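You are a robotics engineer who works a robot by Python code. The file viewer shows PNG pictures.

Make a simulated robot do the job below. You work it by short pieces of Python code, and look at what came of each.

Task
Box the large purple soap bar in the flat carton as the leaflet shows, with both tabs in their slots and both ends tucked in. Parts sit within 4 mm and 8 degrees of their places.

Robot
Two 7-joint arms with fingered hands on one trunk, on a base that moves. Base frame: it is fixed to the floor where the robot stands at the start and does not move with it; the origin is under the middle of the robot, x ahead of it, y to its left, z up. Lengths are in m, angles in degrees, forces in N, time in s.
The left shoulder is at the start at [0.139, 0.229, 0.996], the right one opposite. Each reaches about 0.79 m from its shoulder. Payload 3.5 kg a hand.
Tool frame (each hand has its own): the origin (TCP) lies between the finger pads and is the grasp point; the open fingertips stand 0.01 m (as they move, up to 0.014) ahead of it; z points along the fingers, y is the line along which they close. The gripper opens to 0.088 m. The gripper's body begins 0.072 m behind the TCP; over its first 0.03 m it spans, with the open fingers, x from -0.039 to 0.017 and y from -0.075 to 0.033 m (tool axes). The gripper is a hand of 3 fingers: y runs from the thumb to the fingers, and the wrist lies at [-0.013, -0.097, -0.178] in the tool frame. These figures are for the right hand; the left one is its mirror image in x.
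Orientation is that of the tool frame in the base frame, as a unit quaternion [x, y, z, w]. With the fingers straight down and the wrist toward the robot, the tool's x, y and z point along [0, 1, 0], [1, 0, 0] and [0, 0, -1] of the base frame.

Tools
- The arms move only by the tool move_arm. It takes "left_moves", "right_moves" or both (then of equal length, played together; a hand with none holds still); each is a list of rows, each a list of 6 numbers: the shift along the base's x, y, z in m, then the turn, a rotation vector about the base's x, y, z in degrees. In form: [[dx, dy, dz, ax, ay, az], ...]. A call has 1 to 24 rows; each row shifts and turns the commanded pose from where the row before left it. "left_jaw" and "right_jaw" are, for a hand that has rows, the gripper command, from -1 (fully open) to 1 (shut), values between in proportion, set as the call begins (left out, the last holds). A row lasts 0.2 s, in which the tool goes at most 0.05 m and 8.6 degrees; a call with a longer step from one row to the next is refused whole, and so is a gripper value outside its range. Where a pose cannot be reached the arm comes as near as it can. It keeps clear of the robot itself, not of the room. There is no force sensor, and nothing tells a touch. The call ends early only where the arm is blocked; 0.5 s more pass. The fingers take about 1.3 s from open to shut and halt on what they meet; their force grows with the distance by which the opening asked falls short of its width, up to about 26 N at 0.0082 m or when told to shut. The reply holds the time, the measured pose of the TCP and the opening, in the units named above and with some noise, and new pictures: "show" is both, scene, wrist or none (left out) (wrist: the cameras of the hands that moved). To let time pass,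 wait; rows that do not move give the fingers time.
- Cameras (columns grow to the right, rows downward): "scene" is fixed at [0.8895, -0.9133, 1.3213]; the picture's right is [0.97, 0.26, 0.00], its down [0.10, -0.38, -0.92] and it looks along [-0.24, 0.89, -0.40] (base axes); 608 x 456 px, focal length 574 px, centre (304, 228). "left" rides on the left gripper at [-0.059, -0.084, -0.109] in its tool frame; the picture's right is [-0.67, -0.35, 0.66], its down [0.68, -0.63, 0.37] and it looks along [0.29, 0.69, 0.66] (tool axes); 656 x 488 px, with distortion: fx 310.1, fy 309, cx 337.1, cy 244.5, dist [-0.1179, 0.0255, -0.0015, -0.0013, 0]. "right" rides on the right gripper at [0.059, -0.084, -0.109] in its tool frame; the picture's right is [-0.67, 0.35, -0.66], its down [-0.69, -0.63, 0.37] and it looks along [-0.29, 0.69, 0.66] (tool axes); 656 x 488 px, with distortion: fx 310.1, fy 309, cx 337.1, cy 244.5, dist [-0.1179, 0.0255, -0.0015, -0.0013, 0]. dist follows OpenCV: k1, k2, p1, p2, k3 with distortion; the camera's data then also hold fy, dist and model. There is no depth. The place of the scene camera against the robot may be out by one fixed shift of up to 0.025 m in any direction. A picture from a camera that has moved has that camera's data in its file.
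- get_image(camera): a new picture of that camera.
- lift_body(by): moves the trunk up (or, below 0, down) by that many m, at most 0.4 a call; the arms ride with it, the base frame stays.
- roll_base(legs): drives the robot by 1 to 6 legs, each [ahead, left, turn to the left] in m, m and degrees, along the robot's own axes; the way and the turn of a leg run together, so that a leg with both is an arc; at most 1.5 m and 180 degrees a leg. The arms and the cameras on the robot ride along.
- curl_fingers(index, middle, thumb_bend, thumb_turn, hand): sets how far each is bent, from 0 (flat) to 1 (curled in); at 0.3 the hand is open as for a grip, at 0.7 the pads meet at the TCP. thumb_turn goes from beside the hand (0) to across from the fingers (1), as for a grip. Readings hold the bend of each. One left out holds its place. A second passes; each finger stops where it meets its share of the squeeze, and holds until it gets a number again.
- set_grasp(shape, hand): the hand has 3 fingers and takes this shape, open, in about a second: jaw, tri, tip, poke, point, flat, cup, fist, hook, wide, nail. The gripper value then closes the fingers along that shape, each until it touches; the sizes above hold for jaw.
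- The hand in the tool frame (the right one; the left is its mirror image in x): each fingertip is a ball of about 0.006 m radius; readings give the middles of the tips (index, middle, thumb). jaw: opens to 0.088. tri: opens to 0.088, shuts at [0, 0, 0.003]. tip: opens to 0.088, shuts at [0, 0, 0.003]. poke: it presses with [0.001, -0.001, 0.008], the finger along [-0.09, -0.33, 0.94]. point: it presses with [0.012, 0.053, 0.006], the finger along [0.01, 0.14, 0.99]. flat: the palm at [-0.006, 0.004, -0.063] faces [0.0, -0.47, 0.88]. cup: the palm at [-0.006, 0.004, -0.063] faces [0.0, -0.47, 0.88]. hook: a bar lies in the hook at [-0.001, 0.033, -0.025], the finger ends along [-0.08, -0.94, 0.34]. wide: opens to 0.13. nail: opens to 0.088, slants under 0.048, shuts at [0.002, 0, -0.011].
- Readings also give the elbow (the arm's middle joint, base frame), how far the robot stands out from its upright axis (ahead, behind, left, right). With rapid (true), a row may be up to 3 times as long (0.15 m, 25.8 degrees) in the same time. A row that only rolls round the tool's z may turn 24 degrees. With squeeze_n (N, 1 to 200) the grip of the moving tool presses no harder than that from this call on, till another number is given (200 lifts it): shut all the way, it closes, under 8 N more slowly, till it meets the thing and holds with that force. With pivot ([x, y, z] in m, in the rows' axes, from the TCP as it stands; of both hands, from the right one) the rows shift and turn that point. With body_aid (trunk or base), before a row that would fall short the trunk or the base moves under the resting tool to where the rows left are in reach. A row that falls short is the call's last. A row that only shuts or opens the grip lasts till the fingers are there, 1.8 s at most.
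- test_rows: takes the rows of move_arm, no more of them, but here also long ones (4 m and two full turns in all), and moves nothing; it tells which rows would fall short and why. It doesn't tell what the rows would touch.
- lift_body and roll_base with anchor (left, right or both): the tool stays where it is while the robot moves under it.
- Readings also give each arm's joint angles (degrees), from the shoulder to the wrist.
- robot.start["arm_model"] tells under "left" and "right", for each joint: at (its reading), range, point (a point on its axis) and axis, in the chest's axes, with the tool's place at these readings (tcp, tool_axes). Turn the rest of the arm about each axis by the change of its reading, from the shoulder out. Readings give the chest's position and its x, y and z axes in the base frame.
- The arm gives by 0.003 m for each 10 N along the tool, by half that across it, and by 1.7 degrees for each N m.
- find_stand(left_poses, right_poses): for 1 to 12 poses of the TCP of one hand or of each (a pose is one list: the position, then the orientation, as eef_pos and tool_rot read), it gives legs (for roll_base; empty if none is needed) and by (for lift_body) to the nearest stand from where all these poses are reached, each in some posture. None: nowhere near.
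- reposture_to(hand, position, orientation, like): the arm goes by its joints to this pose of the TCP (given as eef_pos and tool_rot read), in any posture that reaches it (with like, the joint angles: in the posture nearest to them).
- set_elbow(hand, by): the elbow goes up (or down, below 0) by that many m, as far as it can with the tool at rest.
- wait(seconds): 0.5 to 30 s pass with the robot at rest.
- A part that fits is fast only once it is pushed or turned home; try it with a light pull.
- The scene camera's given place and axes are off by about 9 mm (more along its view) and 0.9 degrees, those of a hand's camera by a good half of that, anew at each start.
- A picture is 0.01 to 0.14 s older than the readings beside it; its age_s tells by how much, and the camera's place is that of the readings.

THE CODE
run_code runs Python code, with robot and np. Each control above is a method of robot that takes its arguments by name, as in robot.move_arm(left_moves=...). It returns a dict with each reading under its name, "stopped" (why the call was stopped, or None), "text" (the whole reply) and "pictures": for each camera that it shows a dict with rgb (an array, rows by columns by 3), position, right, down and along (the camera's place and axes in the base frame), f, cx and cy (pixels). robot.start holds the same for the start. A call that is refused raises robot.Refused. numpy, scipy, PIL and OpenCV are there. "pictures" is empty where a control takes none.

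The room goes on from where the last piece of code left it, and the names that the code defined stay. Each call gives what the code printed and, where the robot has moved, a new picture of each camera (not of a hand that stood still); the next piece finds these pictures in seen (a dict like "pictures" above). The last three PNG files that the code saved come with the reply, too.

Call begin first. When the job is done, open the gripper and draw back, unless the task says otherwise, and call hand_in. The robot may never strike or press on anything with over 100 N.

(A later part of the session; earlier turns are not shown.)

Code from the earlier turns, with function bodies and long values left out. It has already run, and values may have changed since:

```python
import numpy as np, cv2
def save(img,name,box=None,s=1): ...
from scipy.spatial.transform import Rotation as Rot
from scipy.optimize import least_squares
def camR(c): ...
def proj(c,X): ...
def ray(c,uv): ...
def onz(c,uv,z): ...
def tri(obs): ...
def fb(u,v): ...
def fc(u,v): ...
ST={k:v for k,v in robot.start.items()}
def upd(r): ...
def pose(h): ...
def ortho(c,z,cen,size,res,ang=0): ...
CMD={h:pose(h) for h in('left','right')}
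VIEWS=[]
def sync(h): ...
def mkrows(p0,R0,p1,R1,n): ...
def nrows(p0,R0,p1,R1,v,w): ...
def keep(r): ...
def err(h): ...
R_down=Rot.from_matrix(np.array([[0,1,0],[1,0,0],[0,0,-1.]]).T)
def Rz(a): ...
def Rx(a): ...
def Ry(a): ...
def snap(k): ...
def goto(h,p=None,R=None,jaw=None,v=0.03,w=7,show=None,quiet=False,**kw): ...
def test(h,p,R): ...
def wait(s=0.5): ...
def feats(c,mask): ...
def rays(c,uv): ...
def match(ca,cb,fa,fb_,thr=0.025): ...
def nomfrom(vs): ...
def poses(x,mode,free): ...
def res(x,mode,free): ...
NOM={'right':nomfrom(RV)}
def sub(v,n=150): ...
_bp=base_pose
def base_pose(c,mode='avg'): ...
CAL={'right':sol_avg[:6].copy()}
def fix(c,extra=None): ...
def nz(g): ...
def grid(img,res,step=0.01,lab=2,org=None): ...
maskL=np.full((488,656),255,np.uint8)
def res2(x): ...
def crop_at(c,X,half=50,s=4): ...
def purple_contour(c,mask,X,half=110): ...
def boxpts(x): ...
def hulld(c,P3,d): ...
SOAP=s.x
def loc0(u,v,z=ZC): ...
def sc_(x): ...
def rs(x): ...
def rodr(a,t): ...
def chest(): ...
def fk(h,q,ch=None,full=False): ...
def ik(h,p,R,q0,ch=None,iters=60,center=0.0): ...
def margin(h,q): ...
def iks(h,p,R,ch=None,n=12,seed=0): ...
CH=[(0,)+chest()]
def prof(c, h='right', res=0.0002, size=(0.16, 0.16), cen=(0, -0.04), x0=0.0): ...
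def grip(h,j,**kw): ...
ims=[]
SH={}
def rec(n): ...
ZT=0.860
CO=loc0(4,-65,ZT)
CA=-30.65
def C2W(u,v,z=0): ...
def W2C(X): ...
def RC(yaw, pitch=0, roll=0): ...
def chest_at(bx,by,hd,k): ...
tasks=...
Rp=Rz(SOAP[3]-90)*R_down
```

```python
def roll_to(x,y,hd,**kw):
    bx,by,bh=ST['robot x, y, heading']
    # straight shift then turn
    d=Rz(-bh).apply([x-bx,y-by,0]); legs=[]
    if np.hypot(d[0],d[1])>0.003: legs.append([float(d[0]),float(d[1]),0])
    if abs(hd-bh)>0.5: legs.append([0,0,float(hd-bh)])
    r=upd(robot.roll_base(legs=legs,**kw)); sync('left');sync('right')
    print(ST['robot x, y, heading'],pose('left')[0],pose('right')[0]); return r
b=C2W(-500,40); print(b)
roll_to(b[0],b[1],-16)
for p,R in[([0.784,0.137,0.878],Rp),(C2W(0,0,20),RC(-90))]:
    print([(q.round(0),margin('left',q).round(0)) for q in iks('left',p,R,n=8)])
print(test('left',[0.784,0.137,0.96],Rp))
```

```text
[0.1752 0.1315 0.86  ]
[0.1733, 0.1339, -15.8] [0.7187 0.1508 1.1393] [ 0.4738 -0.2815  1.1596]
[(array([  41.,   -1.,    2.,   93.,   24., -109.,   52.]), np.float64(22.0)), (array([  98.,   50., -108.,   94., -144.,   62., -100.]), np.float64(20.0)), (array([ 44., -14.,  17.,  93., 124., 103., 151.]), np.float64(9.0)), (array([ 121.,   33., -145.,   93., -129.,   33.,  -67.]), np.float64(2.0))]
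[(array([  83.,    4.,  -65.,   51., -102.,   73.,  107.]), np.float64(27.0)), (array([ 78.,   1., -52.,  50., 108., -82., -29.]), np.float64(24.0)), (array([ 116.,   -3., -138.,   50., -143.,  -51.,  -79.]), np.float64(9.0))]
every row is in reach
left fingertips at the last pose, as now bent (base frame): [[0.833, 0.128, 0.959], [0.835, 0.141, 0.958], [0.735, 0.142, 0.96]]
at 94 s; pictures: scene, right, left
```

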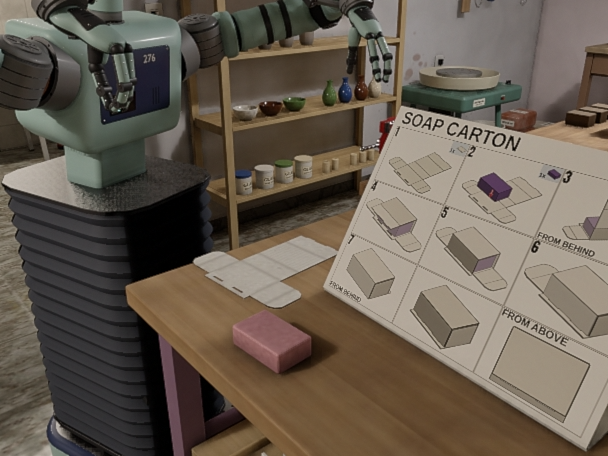

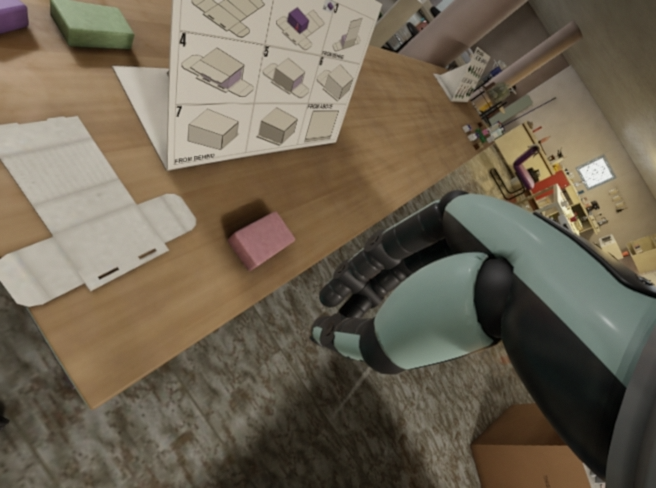

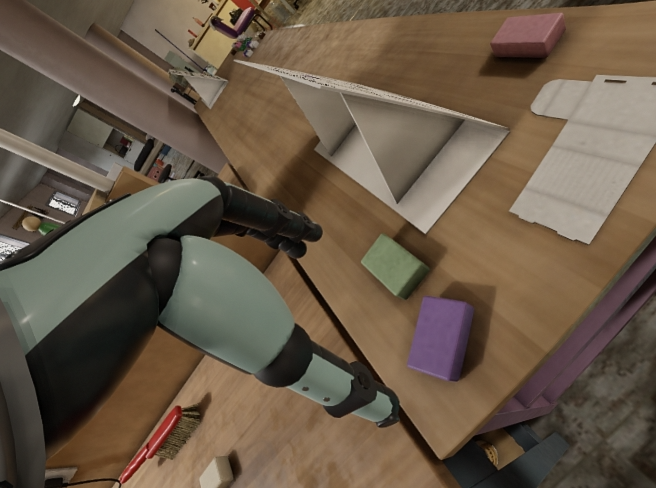

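```python
TH=2.4
DIM=dict(hw=50.6,vb=33.5,h1=39.2,w2=66.0,h3=37.0,e1=36.0,e2=23.6,ew=31.3)
def panels(a=(0,0,0),n=(0,0),f=(0,0),D=None):
    # each: name, origin, e_s (length dir), e_t (width dir), normal (inner side), outline (s,t); carton frame, mm, mid-surface
    D=D or DIM; hw=D['hw']; out=[]; Z=np.array([0,0,1.]);U=np.array([1.,0,0]);V=np.array([0,1.,0])
    o=np.array([0,0,TH/2])
    out.append(('base',o,V,U,Z,[(-42.2,-hw),(D['vb'],-hw),(D['vb'],hw),(-42.2,hw)]))
    for s in(-1,1): out.append(('slot',o,V,U,Z,[(-35.3,13.3*s),(-31.7,13.3*s),(-31.7,36.8*s),(-35.3,36.8*s)]))
    p=o+V*D['vb']; t=0
    for k,(nm,l) in enumerate([('back',D['h1']),('top',D['w2']),('front',D['h3'])]):
        t+=np.radians(a[k]); e=V*np.cos(t)+Z*np.sin(t); nn=-V*np.sin(t)+Z*np.cos(t); w=hw-0.3
        ol=[(0,-w),(l,-w),(l,w),(0,w)]
        if nm=='front': ol=[(0,-w),(l,-w),(l,-36),(l+2.6,-34),(l+2.6,-16),(l,-14),(l,14),(l+2.6,16),(l+2.6,34),(l,36),(l,w),(0,w)]
        out.append((nm,p,e,U,nn,ol)); p=p+e*l
    for sg,an,nm in((-1,n,'n'),(1,f,'f')):
        p=o+U*sg*hw; t=0; w=D['ew']
        for k,l in enumerate((D['e1'],D['e2'])):
            t+=np.radians(an[k]); e=sg*U*np.cos(t)+Z*np.sin(t); nn=-sg*U*np.sin(t)+Z*np.cos(t)
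            ol=[(0,-w),(l,-w),(l,w),(0,w)] if k==0 else [(0,-w),(l-15.5,-w),(l-5.8,-w+4),(l,-w+12.3),(l,w-12.3),(l-5.8,w-4),(l-15.5,w),(0,w)]
            out.append((nm+str(k+1),p,e,V,nn,ol)); p=p+e*l
    return out
def C2Wn(X,off=(0,0,0)):
    X=np.atleast_2d(X); return CO+Rz(CA).apply((Rz(off[2]).apply(X)+[off[0],off[1],0])/1000)
STATE=dict(a=[0,0,0],n=[0,0],f=[0,0])
def overlay(c,st=None,off=(0,0,0),s=3,cen=None,half=None,soap=None,tips=True,gamma=0.8,model=True):
    st=st or STATE
    im=cv2.resize(c['rgb'],None,fx=s,fy=s,interpolation=cv2.INTER_CUBIC); im=(255*(im/255.)**gamma).astype(np.uint8)
    def pl(X,col,closed=True):
        X=np.array(X); Y=np.vstack([X,X[:1]]) if closed else X
        Y=np.vstack([np.linspace(Y[i],Y[i+1],6) for i in range(len(Y)-1)])
        Yc=(Y-c['position'])@camR(c).T
        if (Yc[:,2]<0.02).any() or (np.hypot(Yc[:,0],Yc[:,1])>1.9*Yc[:,2]).any(): return
        uv=((proj(c,Y)+.5)*s-.5)*16
        cv2.polylines(im,[uv.astype(np.int32)],False,col,1,cv2.LINE_AA,4)
    if model:
      for nm,o,e,t,nn,ol in panels(**st):
        P0=np.array([o+e*a+t*b for a,b in ol])
        side=np.sign(np.dot(c['position']-C2Wn(o,off)[0],Rz(CA+off[2]).apply(nn)))
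        pl(C2Wn(P0+nn*side*TH/2,off),(255,0,0) if side>0 else (0,120,255))
    if soap is not None:
        B=boxpts(soap)
        for q in([1,3,7,5],[0,2,6,4],[0,1,3,2],[4,5,7,6]): pl(B[q],(0,255,0))
    if tips:
        for h in('left','right'):
            p,R=pose(h)
            for t in ST[h+'_fingertips']:
                X=p+R.apply(t); Yc=(X-c['position'])@camR(c).T
                if Yc[2]>0.02 and np.hypot(*Yc[:2])<1.7*Yc[2]:
                    uv=proj(c,X)[0]; cv2.circle(im,tuple(((uv+.5)*s-.5).round().astype(int)),int(s*c['f']*0.006/np.linalg.norm(Yc)),(255,255,0),1)
    if cen is not None:
        uv=proj(c,cen)[0]*s; hx,hy=(half,half) if np.isscalar(half) else half
        x0=int(np.clip(uv[0]-hx*s,0,im.shape[1]-2*hx*s)); y0=int(np.clip(uv[1]-hy*s,0,im.shape[0]-2*hy*s))
        im=im[y0:y0+int(2*hy*s),x0:x0+int(2*hx*s)]
    return im
wait()
cl,cr=fix(snap('left')),fix(snap('right'))
save(overlay(cl,soap=SOAP,s=3)[150:1300,1100:],'a.png')
save(overlay(cr,soap=SOAP,s=3)[200:1000,:800],'b.png')
```

```text
at 95 s; pictures: scene, a.png, b.png
```

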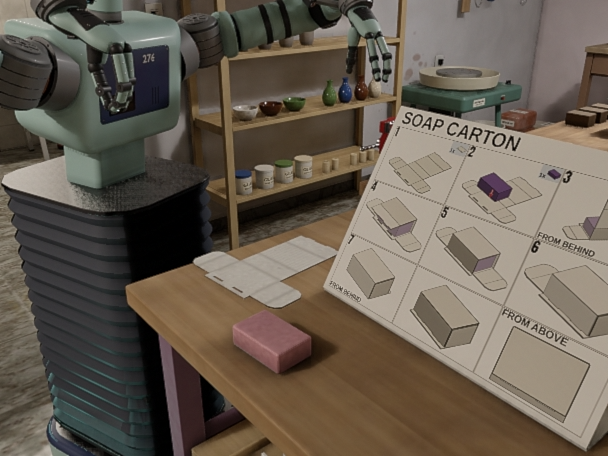

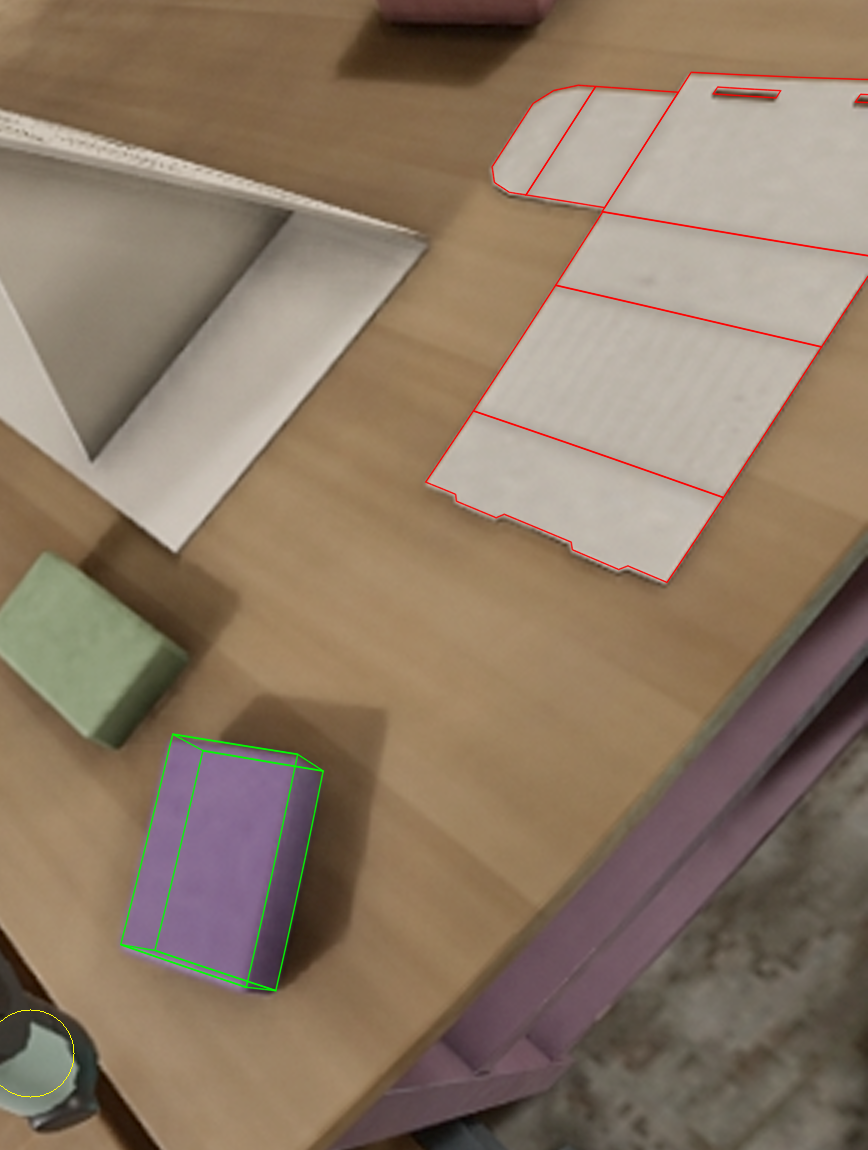

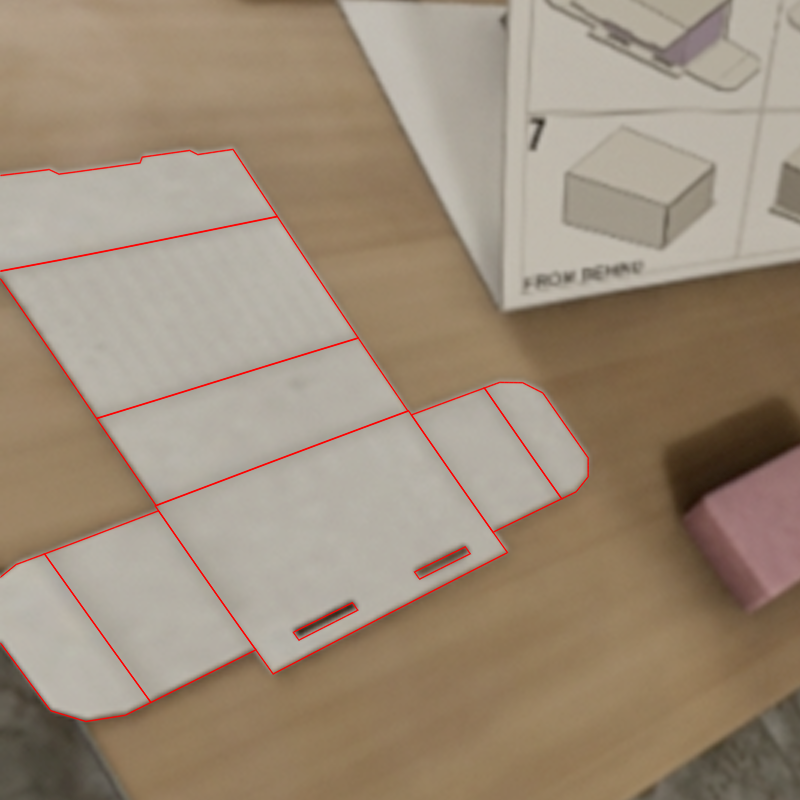

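```python
def fine(h,p=None,R=None,tol=0.0007,n=3,**kw):
    r=goto(h,p,R,quiet=True,**kw)
    for k in range(n):
        e=err(h)
        if r.get('stopped') or (np.linalg.norm(e[0])<tol*1000 and np.linalg.norm(e[1])<0.6): break
        r=goto(h,quiet=True)
    print(h,'C',W2C(pose(h)[0]).round(1),'err',*err(h),'w',ST[h+'_width']); return r
def tipsC(h):
    p,R=pose(h); return np.array([W2C(p+R.apply(t)) for t in ST[h+'_fingertips']])
grip('left',-1)
fine('left',[SOAP[0],SOAP[1],0.95],Rp)
fine('left',[SOAP[0],SOAP[1],0.880],Rp,v=0.02); wait()
c=fix(snap('left')); save(overlay(c,soap=SOAP,s=2),'a.png')
print(ST['left_joint angles'],ST['left_elbow'])
```

```text
left C [ 20.8 354.4  90.2] err [-0.1 -0.2  0.2] [ 0.1 -0.1 -0.1] w 0.083
left C [ 20.5 354.2  19.8] err [-0.4 -0.2 -0.2] [ 0.3  0.2 -0.1] w 0.083
[75.5, 51.0, -74.9, 95.9, 67.5, -83.2, 104.6] [0.5888, 0.424, 1.1183]
at 101 s; pictures: scene, left, a.png
```

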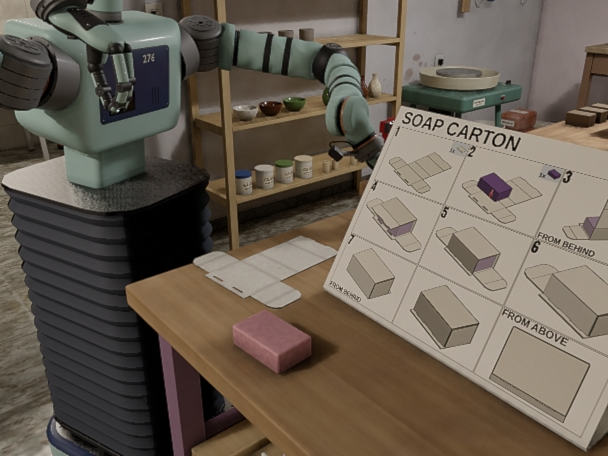

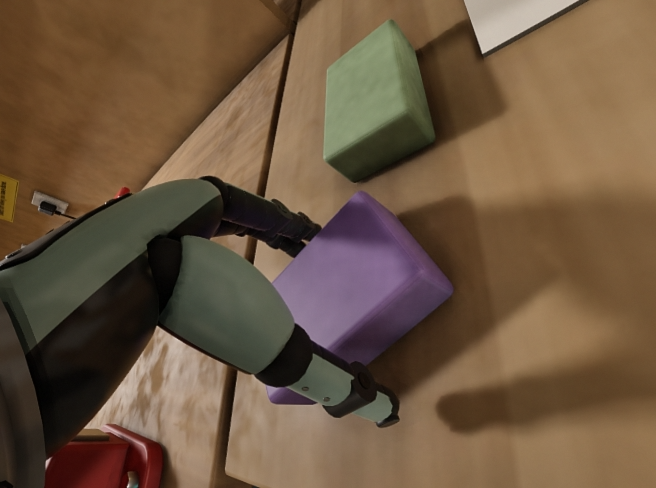

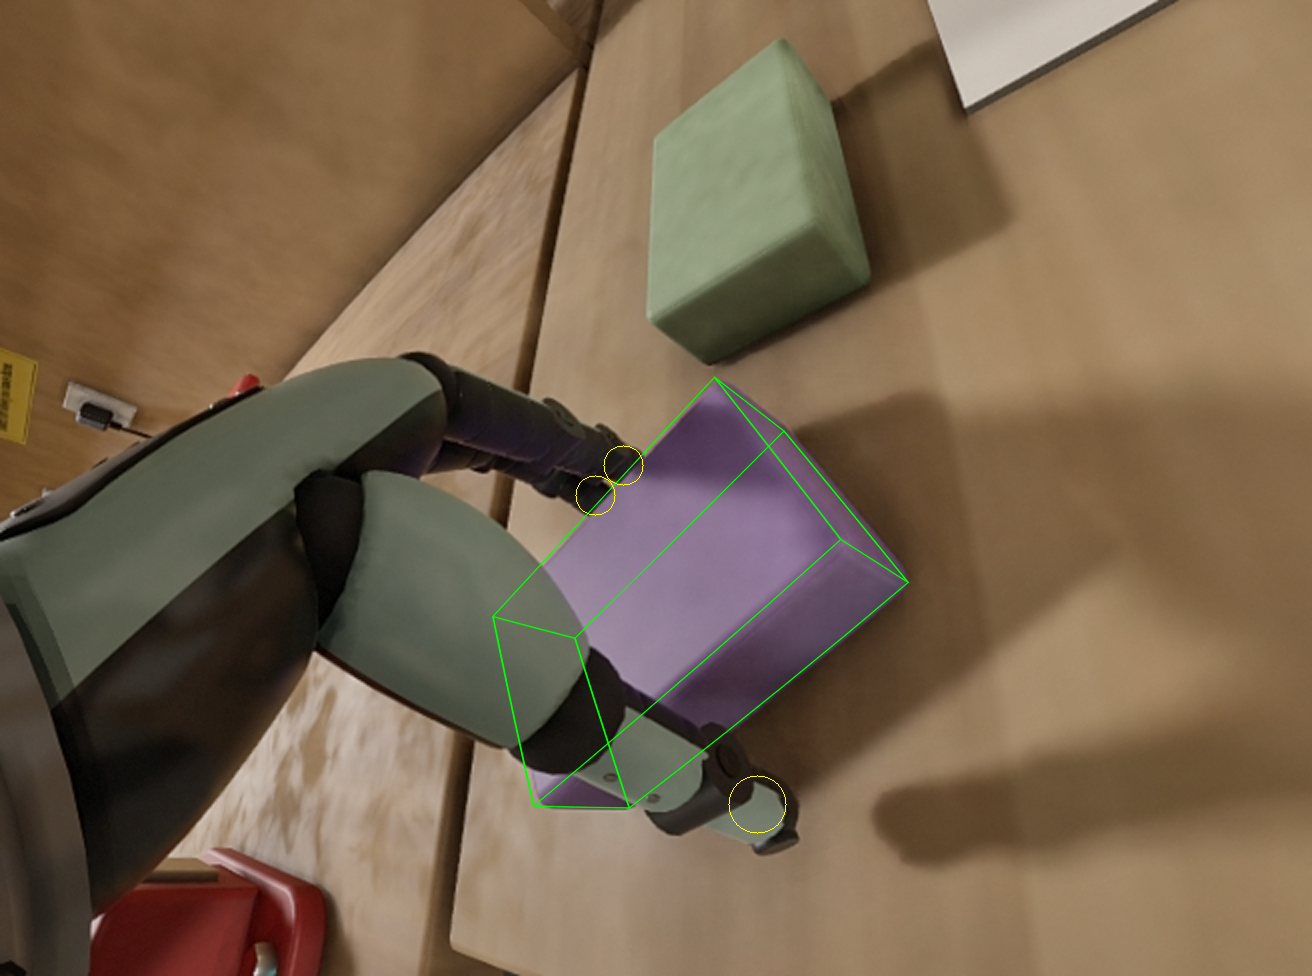

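```python
grip('left',1,squeeze_n=12); wait(); print(ST['left_width'],ST['left_fingertips'],pose('left')[0])
goto('left',[SOAP[0],SOAP[1],0.90],v=0.008)
goto('left',[SOAP[0]-0.03,SOAP[1],0.96],v=0.02); wait()
print(ST['left_width'],ST['left_fingertips'])
p,R=pose('left'); s_=SOAP.copy(); s_[:3]+=p-np.array([SOAP[0],SOAP[1],0.88])
c=fix(snap('left')); save(overlay(c,soap=s_,s=2),'a.png')
```

```text
0.0536 [[-0.0041, 0.0356, 0.003], [0.0093, 0.0349, 0.0022], [-0.0001, -0.0317, 0.0027]] [0.7825 0.1365 0.879 ]
left at [0.7838 0.1374 0.9013] err [0.2 0.7 1.3] [0.  0.2 0.4] w 0.0537
left at [0.754  0.1357 0.9618] err [ 0.4 -1.   1.8] [ 0.1 -0.3 -0.1] w 0.0537
0.0537 [[-0.0041, 0.0356, 0.003], [0.0093, 0.0349, 0.0022], [-0.0001, -0.0317, 0.0027]]
at 106 s; pictures: scene, left, a.png
```

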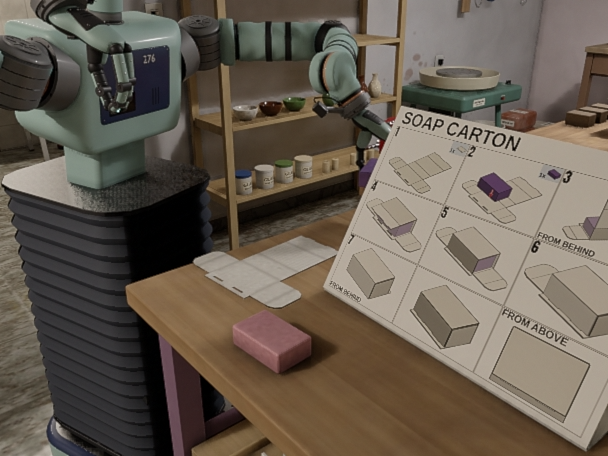

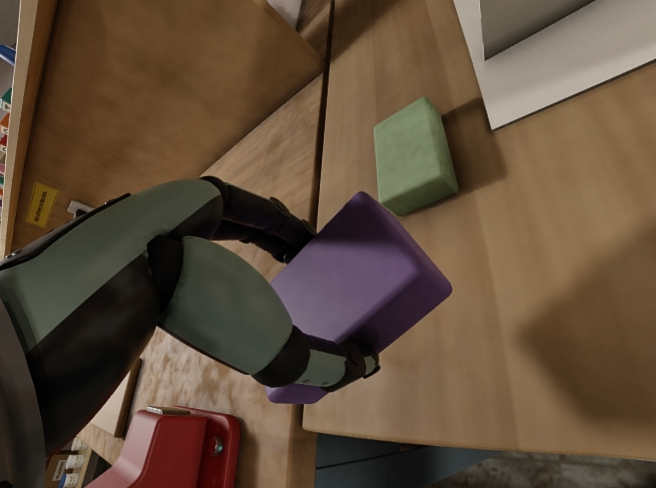

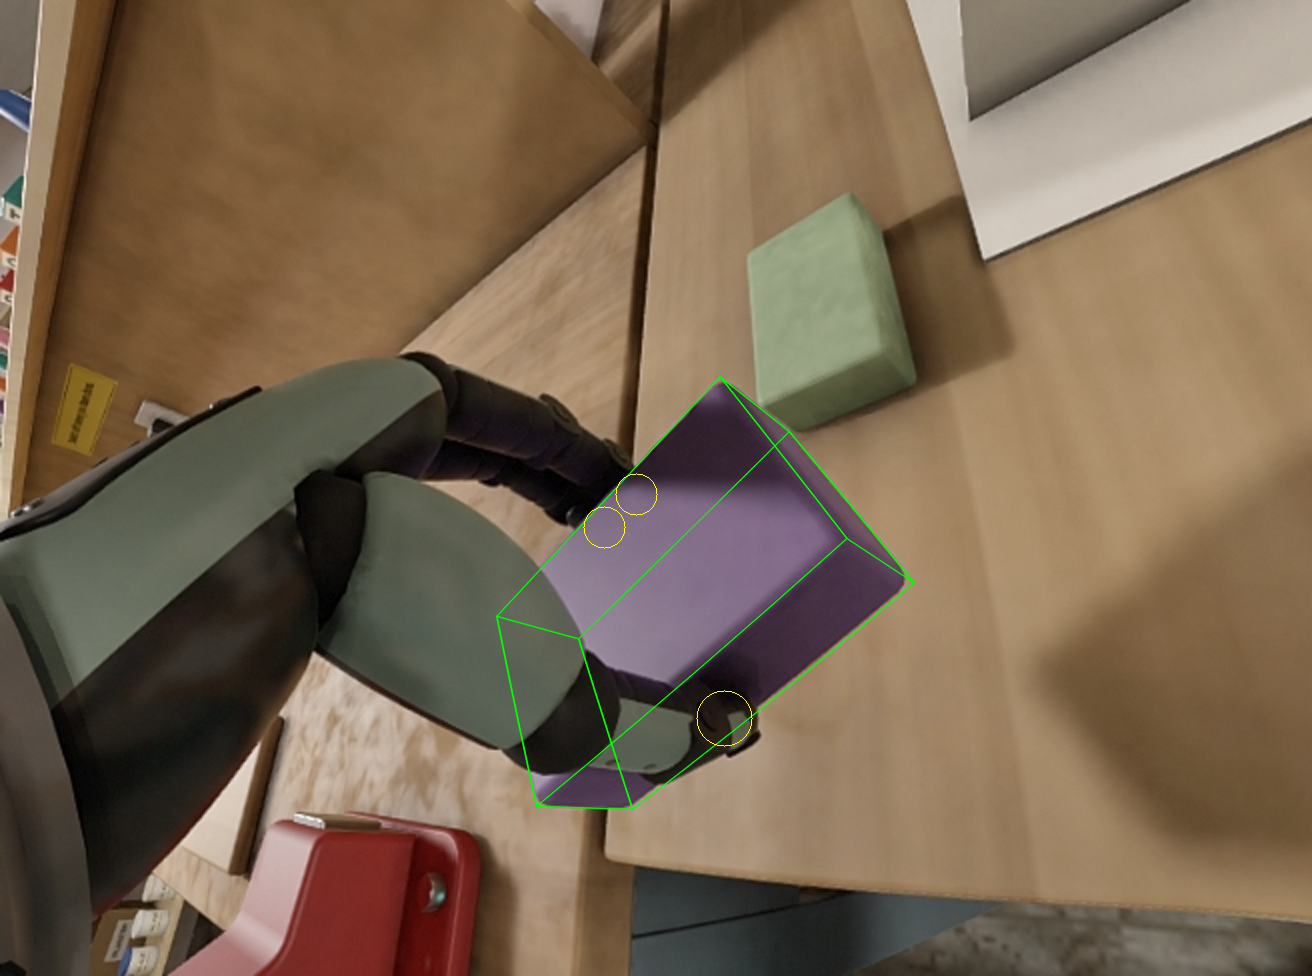

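```python
print(test('left',C2W(-30,230,100),RC(-45)))
goto('left',C2W(-30,230,100),RC(-45),v=0.02,w=6)
r=upd(robot.roll_base(legs=[[0,0,-15]],anchor='left')); sync('left');sync('right'); print(ST['robot x, y, heading'],W2C(pose('left')[0]))
print(test('left',C2W(0,0,60),RC(-90)))
fine('left',C2W(0,0,60),RC(-90),v=0.02,w=6)
print(ST['left_joint angles'],ST['left_elbow'],ST['right_joint angles'])
print(test('right',C2W(-90,-130,110),RC(45)))
print([(q.round(0),margin('right',q).round(0)) for q in iks('right',C2W(-90,-130,110),RC(45),n=10)])
```

```text
every row is in reach
left fingertips at the last pose, as now bent (base frame): [[0.679, 0.021, 0.955], [0.693, 0.025, 0.955], [0.668, 0.086, 0.955]]
left at [0.6764 0.0546 0.9573] err [ 0.  -0.8 -2.7] [-0.   0.2  0.1] w 0.0537
[0.173, 0.1321, -30.8] [-30.4229 228.3706  98.7   ]
every row is in reach
left fingertips at the last pose, as now bent (base frame): [[0.563, -0.185, 0.915], [0.575, -0.193, 0.916], [0.601, -0.131, 0.916]]
left C [ 0.8 -3.5 59.4] err [-1.2 -3.4 -0.6] [ 0.3  0.4 -0.5] w 0.0539
[78.5, 31.5, -63.9, 81.1, 114.4, -70.3, -12.9] [0.6332, 0.2089, 1.1001] [73.1, 110.8, -35.3, 128.8, -108.5, 88.6, -158.1]
every row is in reach
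right fingertips at the last pose, as now bent (base frame): [[0.449, -0.216, 0.968], [0.452, -0.229, 0.968], [0.434, -0.225, 0.968]]
[(array([  36.,   51.,  -15.,  132., -150.,  106.,  161.]), np.float64(11.0)), (array([ 114.,   82., -116.,  134., -121.,   34., -147.]), np.float64(10.0)), (array([  91.,   85.,  -88.,  134., -121.,   47., -157.]), np.float64(10.0)), (array([ 33.,  16.,   4., 132., 152., 161., 100.]), np.float64(3.0))]
at 116 s; pictures: scene, right, left
```

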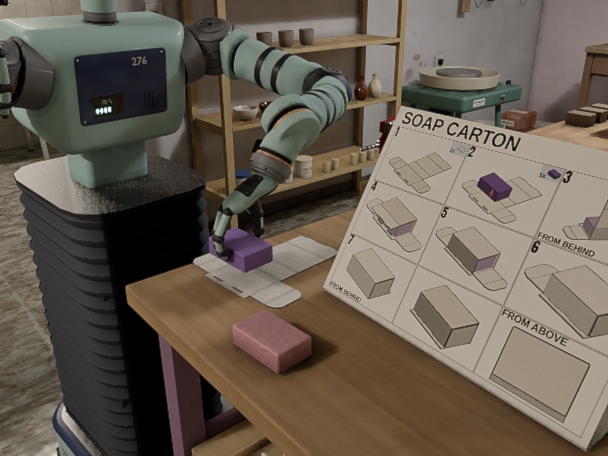

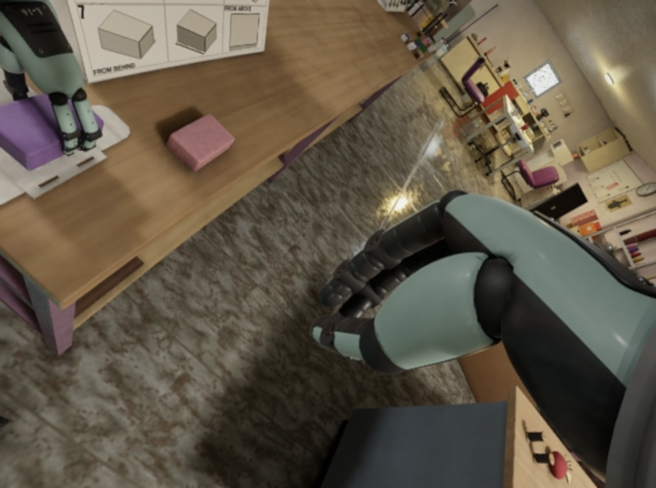

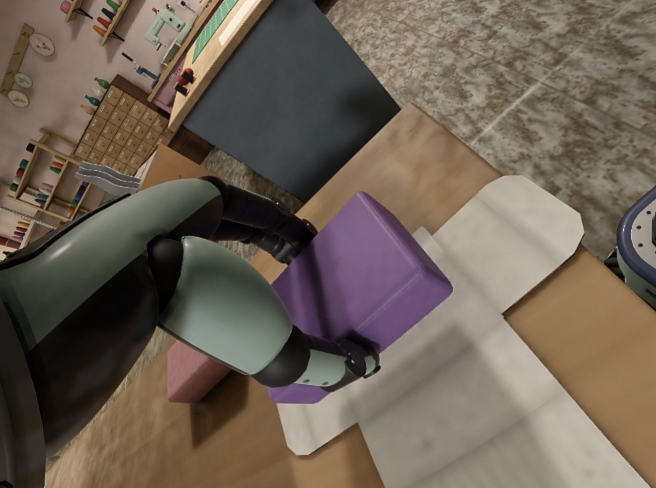

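```python
def mv(h,d,w=(0,0,0),n=1,**kw):
    d=Rz(CA).apply(np.array(d)/1000)/n; w=Rz(CA).apply(np.array(w,float))/n
    return upd(robot.move_arm(**{h+'_moves':[list(map(float,np.r_[d,w]))]*n},**kw))
def pc(h): return W2C(pose(h)[0]).round(1)
for k in range(3): wait(); print('wait',pc('left'),ST['left_joint angles'])
for d in [(0,0,0),(0,1,0),(0,1,0),(0,1,0),(0,0,0),(0,-1,0),(0,-1,0),(0,0,-5),(0,3,0),(0,-3,0)]:
    mv('left',d); a=pc('left'); wait(); print(d,a,pc('left'),ST['left_joint angles'])
```

```text
wait [ 0.9 -1.7 59.3] [78.6, 31.5, -64.0, 81.2, 114.2, -70.2, -12.7]
wait [ 0.9 -1.7 59.3] [78.6, 31.5, -64.0, 81.3, 114.2, -70.2, -12.7]
wait [ 0.9 -1.7 59.3] [78.6, 31.5, -64.0, 81.3, 114.2, -70.2, -12.7]
(0, 0, 0) [ 0.9 -1.7 59.3] [ 0.9 -1.7 59.3] [78.6, 31.5, -64.0, 81.3, 114.2, -70.2, -12.7]
(0, 1, 0) [ 0.1 -0.3 58.3] [ 0.2 -0.3 58.3] [78.5, 31.7, -64.0, 81.4, 114.1, -70.2, -12.7]
(0, 1, 0) [ 0.   0.1 58.1] [ 0.8 -0.3 60.1] [78.4, 31.9, -64.0, 81.8, 114.1, -70.1, -12.6]
(0, 1, 0) [ 0.7  1.2 58.3] [ 0.6  1.2 58.2] [78.3, 32.0, -63.9, 81.8, 114.2, -70.2, -12.8]
(0, 0, 0) [ 0.6  1.2 58.2] [ 0.6  1.2 58.2] [78.3, 32.0, -63.9, 81.8, 114.2, -70.2, -12.8]
(0, -1, 0) [-0.3  0.  59.5] [-0.3 -0.1 59.6] [78.4, 32.0, -64.0, 81.9, 114.2, -70.2, -12.6]
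(0, -1, 0) [-0.8 -0.4 60. ] [-0.8 -0.4 60.1] [78.5, 31.9, -64.0, 81.8, 114.1, -70.2, -12.5]
(0, 0, -5) [-0.4 -1.6 54.1] [-0.6 -1.5 54.2] [78.0, 31.5, -64.1, 81.4, 113.6, -69.8, -13.0]
(0, 3, 0) [-1.1  2.7 53.9] [-1.   2.5 53.9] [77.7, 32.2, -64.0, 82.1, 113.6, -69.8, -13.0]
(0, -3, 0) [-1.2  0.1 53.8] [-1.2  0.4 53.9] [77.9, 31.7, -64.1, 81.6, 113.6, -69.8, -13.0]
at 128 s; pictures: scene, left
```

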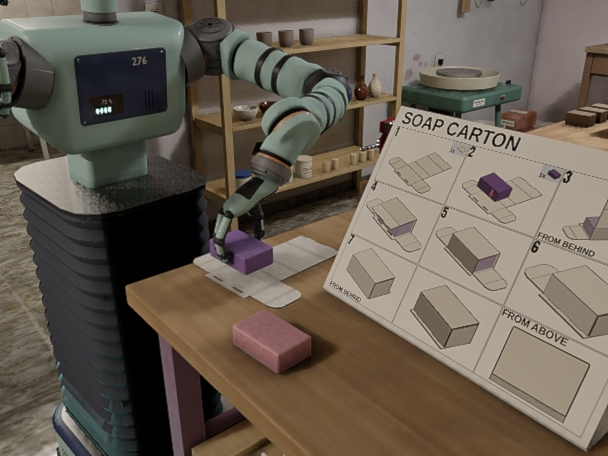

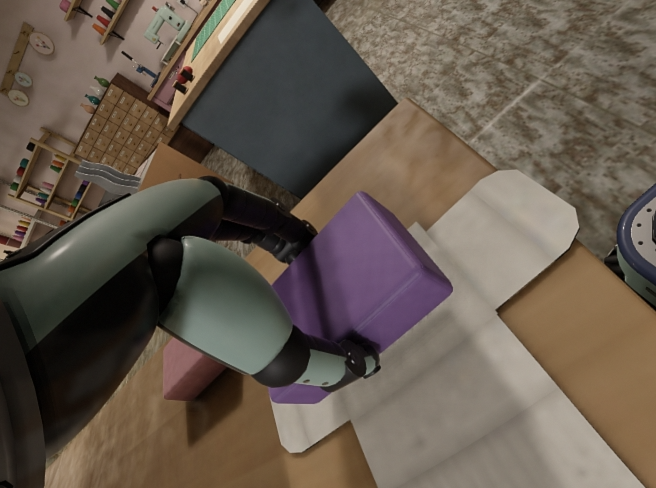

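```python
EST={}
def est_reset(h):
    p,R=raw(h); EST[h]=dict(p=p.copy(),R=R,v=0.7**2,last=p.copy(),lastc=None)
def raw(h): return np.array(ST[h+'_eef_pos'],float),Rot.from_quat(ST[h+'_tool_rot'])
def est_meas(h,p,R,var=0.7**2):
    E=EST[h]; d=np.linalg.norm(p-E['p'])*1000
    if d>3.2: E['v']=max(E['v'],(d/2)**2)
    k=E['v']/(E['v']+var); E['p']=E['p']+k*(p-E['p']); w=(R*E['R'].inv()).as_rotvec()
    kr=k if np.degrees(np.linalg.norm(w))<1.0 else 0.9
    E['R']=Rot.from_rotvec(kr*w)*E['R']; E['v']*=1-k
def upd(r):
    for k,v in r.items():
        if k not in('pictures','text'): ST[k]=v
    if r.get('stopped'): print('STOPPED:',r['stopped'])
    for h in EST:
        if h+'_eef_pos' in r:
            p,R=raw(h)
            if np.linalg.norm(p-EST[h]['last'])>0.00045: est_meas(h,p,R); EST[h]['last']=p.copy()
    return r
def pose(h): return EST[h]['p'].copy(),EST[h]['R']
def sync(h): est_reset(h); CMD[h]=pose(h)
def move(rows,**kw):
    a={h+'_moves':[list(map(float,x)) for x in v] for h,v in rows.items()}
    r=robot.move_arm(**a,**kw)
    for h,v in rows.items():
        E=EST[h]; L=0
        for x in v:
            E['p']=E['p']+np.array(x[:3]); E['R']=Rot.from_rotvec(np.radians(x[3:]))*E['R']; L+=np.linalg.norm(x[:3])*1000+np.linalg.norm(x[3:])*2
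        if L>0: E['v']+=0.15**2+(0.008*L)**2
    upd(r)
    if r.get('stopped') or 'short' in r['text']:
        print(r['text'].split('left_eef')[0][:400],[l for l in r['text'].split('\n') if 'short' in l])
        for h in rows: sync(h)
        r['bad']=True
    return r
def path(h,wps,v=0.02,w=6,jaw=None,quiet=False,**kw):
    p0,R0=pose(h); rows=[]
    for p1,R1 in wps:
        p1=p0 if p1 is None else np.array(p1,float); R1=R0 if R1 is None else R1
        rows+=mkrows(p0,R0,p1,R1,nrows(p0,R0,p1,R1,v,w)); p0,R0=p1,R1
    if jaw is not None: kw[h+'_jaw']=jaw
    for i in range(0,len(rows),24):
        r=move({h:rows[i:i+24]},**kw)
        if r.get('bad'): return r
    CMD[h]=(p0,R0)
    if not quiet: print(h,'C',pc(h),'raw',W2C(raw(h)[0]).round(1),'err',*err(h),'w',ST[h+'_width'])
    return r
def goto(h,p=None,R=None,**kw): return path(h,[(CMD[h][0] if p is None else p,CMD[h][1] if R is None else R)],**kw)
def fine(h,p=None,R=None,**kw):
    r=goto(h,p,R,quiet=True,**kw)
    if r.get('bad'): return r
    wait(); snap(h); return goto(h)
def mv(h,d,w=(0,0,0),n=1,**kw):
    d=Rz(CA).apply(np.array(d)/1000)/n; w=Rz(CA).apply(np.array(w,float))/n
    r=move({h:[np.r_[d,w]]*n},**kw); CMD[h]=pose(h); return r
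def grip(h,j,**kw): return move({h:[[0]*6]},**{h+'_jaw':j},**kw)
def snap(k):
    c=robot.get_image(camera=k)['pictures'][k]; c['cam']=k; c['t']=ST['t']
    if k=='scene': return fix(c)
    E=EST[k]
    R=Rot.from_matrix(camR(c).T@NOM[k][1].T); p=c['position']-E['R'].apply(NOM[k][0])
    if E['lastc'] is None or np.linalg.norm(c['position']-E['lastc'])>0.00045: est_meas(k,p,R); E['lastc']=np.array(c['position'])
    c['tp'],c['tR']=pose(k); d=dict(c)
    p,R=_bp(c,'tool'); x=CAL[k]; p=p+R@x[:3]; R=R@Rot.from_rotvec(x[3:6]).as_matrix()
    d['position']=p; d['right'],d['down'],d['along']=R.T
    VIEWS.append(d); return d
for h in('left','right'): sync(h)
EST['left']['p']=C2W(-0.4,-0.7,54.0); EST['left']['v']=0.3**2
# soap in the tool frame, from the left picture
c=snap('left'); p,R=pose('left')
ct=purple_contour(c,maskL,p+R.apply([-0.02,0,0])); d=rays(c,ct)
def sp(x): 
    P3=np.array([[i*0.0894/2,j*0.0552/2,k*0.0300/2] for i in(-1,1) for j in(-1,1) for k in(-1,1)])
    return p+R.apply(Rot.from_rotvec(x[3:]).apply(P3)+x[:3])
print(len(ct),ST['left_fingertips'])
goto('right',C2W(-60,-150,130),RC(40))
fine('left',C2W(0,1.8,25),RC(-90),v=0.01); wait()
cl,cr=snap('left'),snap('right')
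p,R=pose('left'); s_=np.r_[p+R.apply([0,0.0018,0])-[0,0,0.0185],CA,0.0894,0.055,0.030]
save(overlay(cl,soap=s_,s=2),'a.png');save(overlay(cr,soap=s_,s=4,cen=C2W(0,0,10),half=(150,110)),'b.png')
```

```text
200 [[-0.0052, 0.035, 0.0035], [0.0085, 0.0344, 0.0043], [-0.0001, -0.0317, 0.0027]]
right C [ -58.9 -147.2  130.6] raw [ -58.9 -147.   130.7] err [2.4 1.9 0.6] [ 0.1  0.2 -0.1] w 0.0049
left C [-0.   1.6 24.9] raw [-0.1  1.  24.3] err [-0.1 -0.1 -0.1] [0.1 0.  0. ] w 0.0531
at 133 s; pictures: scene, right, left, a.png, b.png
```

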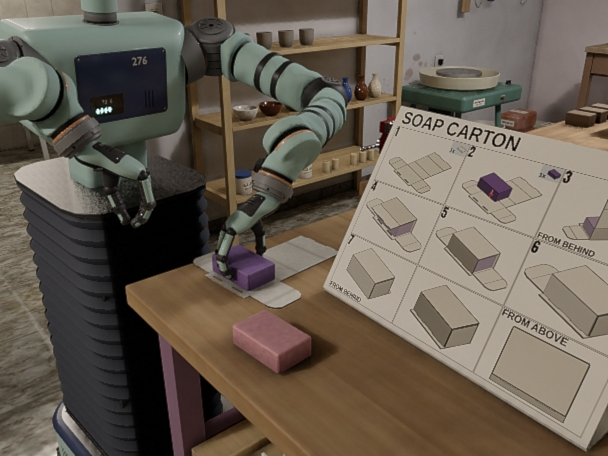

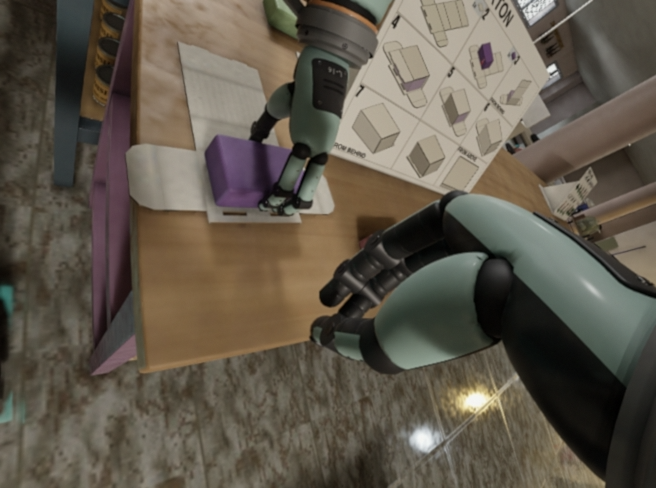

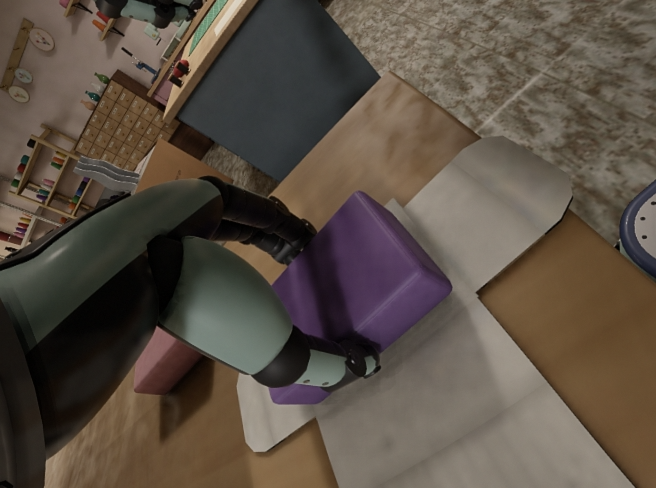

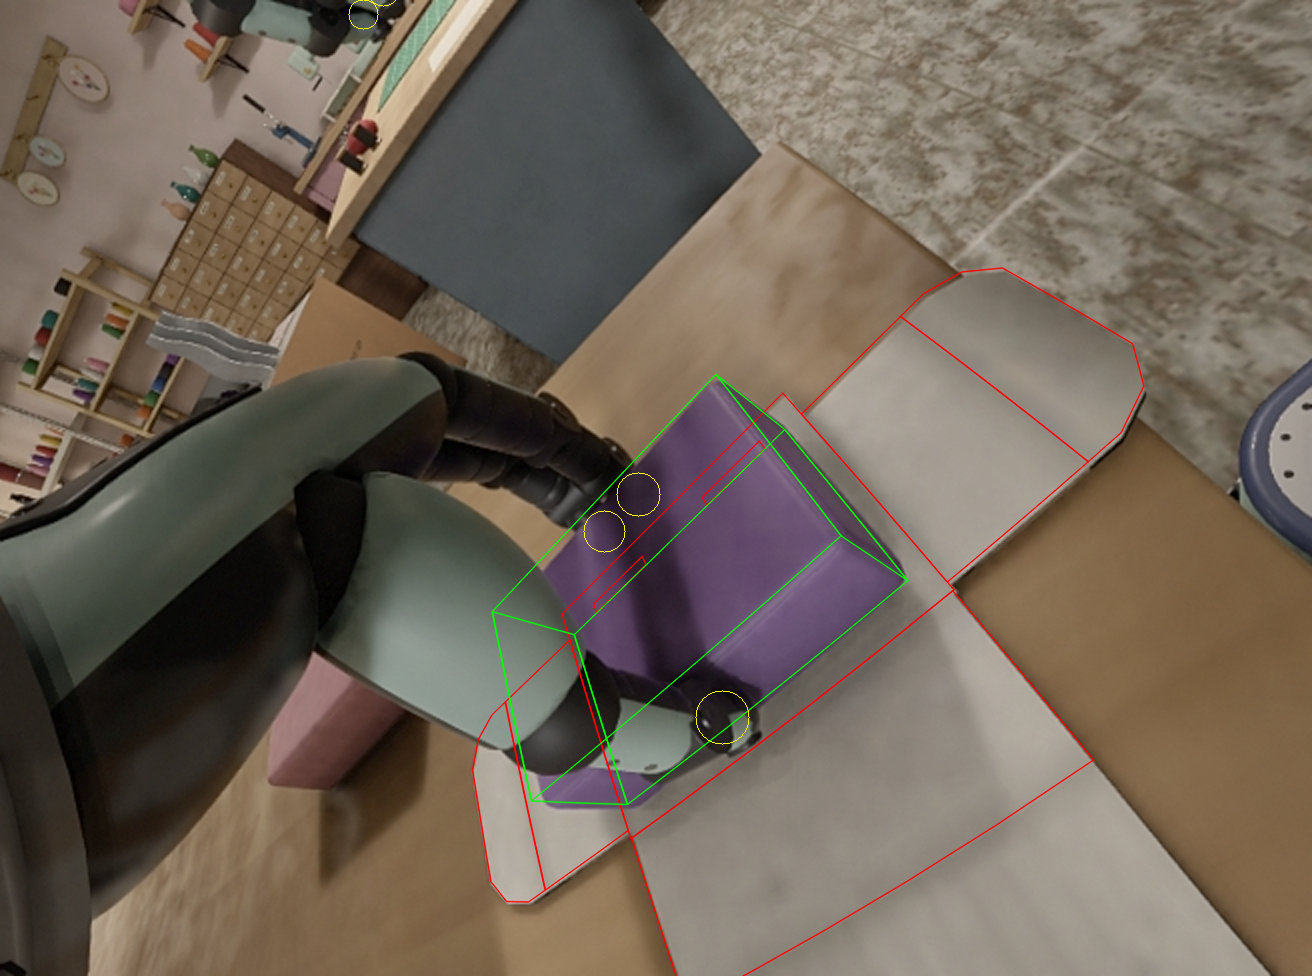

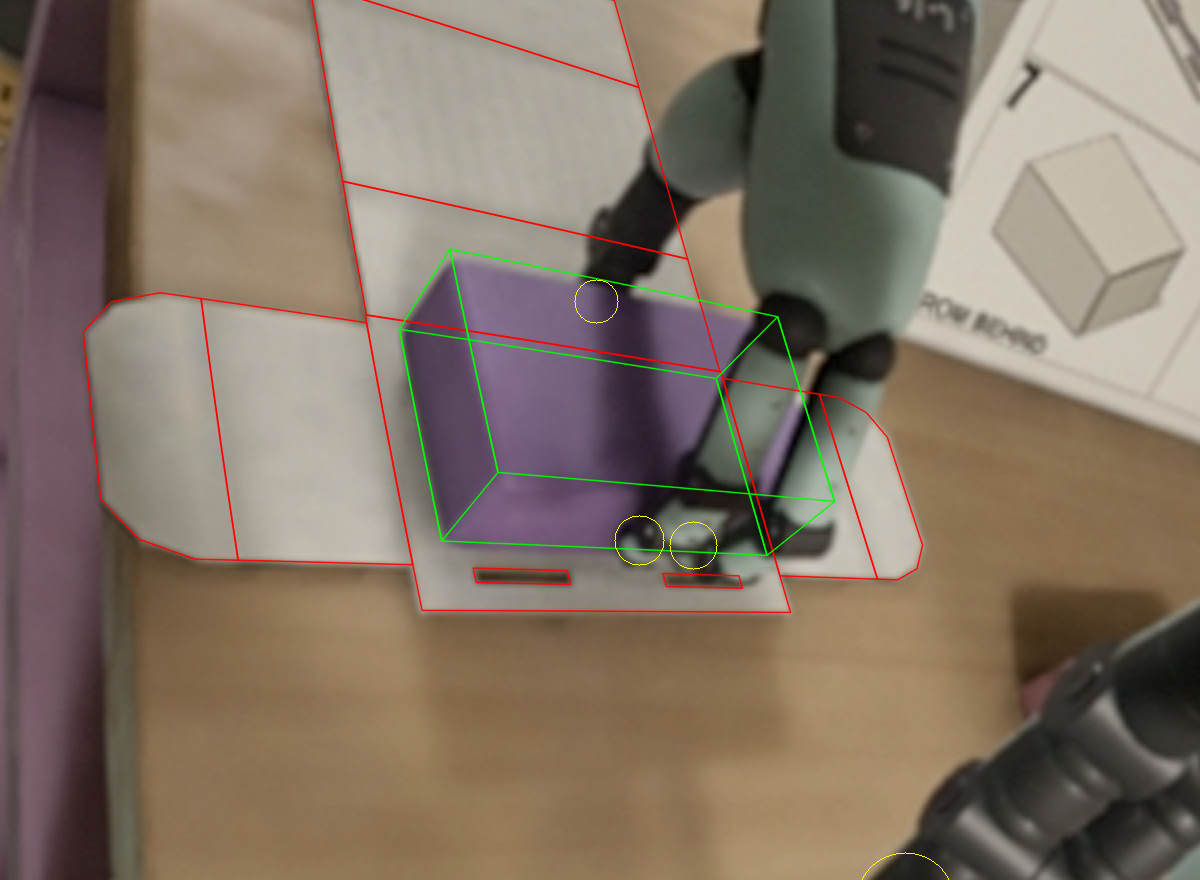

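```python
goto('left',C2W(-0.3,2.5,21.0),RC(-90),v=0.002); wait()
grip('left',-0.75); wait(); print(ST['left_width'],ST['left_fingertips'])
goto('left',C2W(0,20,90),RC(-90),v=0.012) if False else path('left',[(C2W(0,2,60),None),(C2W(10,60,90),None)],v=0.015)
wait()
cl,cr=snap('left'),snap('right')
def fit_soap(cs,x0=None):
    obs=[]
    for c,m in cs:
        ct=purple_contour(c,m,C2W(-10,0,25))
        if len(ct)>20: obs.append((c,rays(c,ct)))
    def mk(x): return np.r_[C2W(x[0],x[1],TH+0.3),CA+x[2],0.0894,0.055,0.030]
    s=least_squares(lambda x:np.concatenate([hulld(c,boxpts(mk(x)),d) for c,d in obs]),x0 or [0,0,0],loss='cauchy',f_scale=0.7)
    print('soap',s.x.round(1),np.median(np.abs(s.fun)).round(2),[len(d) for c,d in obs]); return mk(s.x)
SP=fit_soap([(cl,maskL),(cr,None)])
save(overlay(cl,soap=SP,s=4,cen=C2W(0,0,10),half=(150,110)),'a.png');save(overlay(cr,soap=SP,s=4,cen=C2W(0,0,10),half=(150,110)),'b.png')
```

```text
left C [-0.2  2.5 21.3] raw [ 0.5  2.6 23. ] err [ 0.1 -0.1  0.3] [-0. -0.  0.] w 0.0512
0.0767 [[-0.0052, 0.044, 0.0022], [0.0102, 0.0447, 0.0049], [-0.0005, -0.045, 0.0022]]
left C [10.  59.5 89.6] raw [10.  59.1 89.3] err [-0.3 -0.5 -0.4] [-0.1 -0.1  0.1] w 0.0767
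soap [0.6 1.1 0.3] 0.52 [275, 236]
at 138 s; pictures: scene, left, a.png, b.png
```

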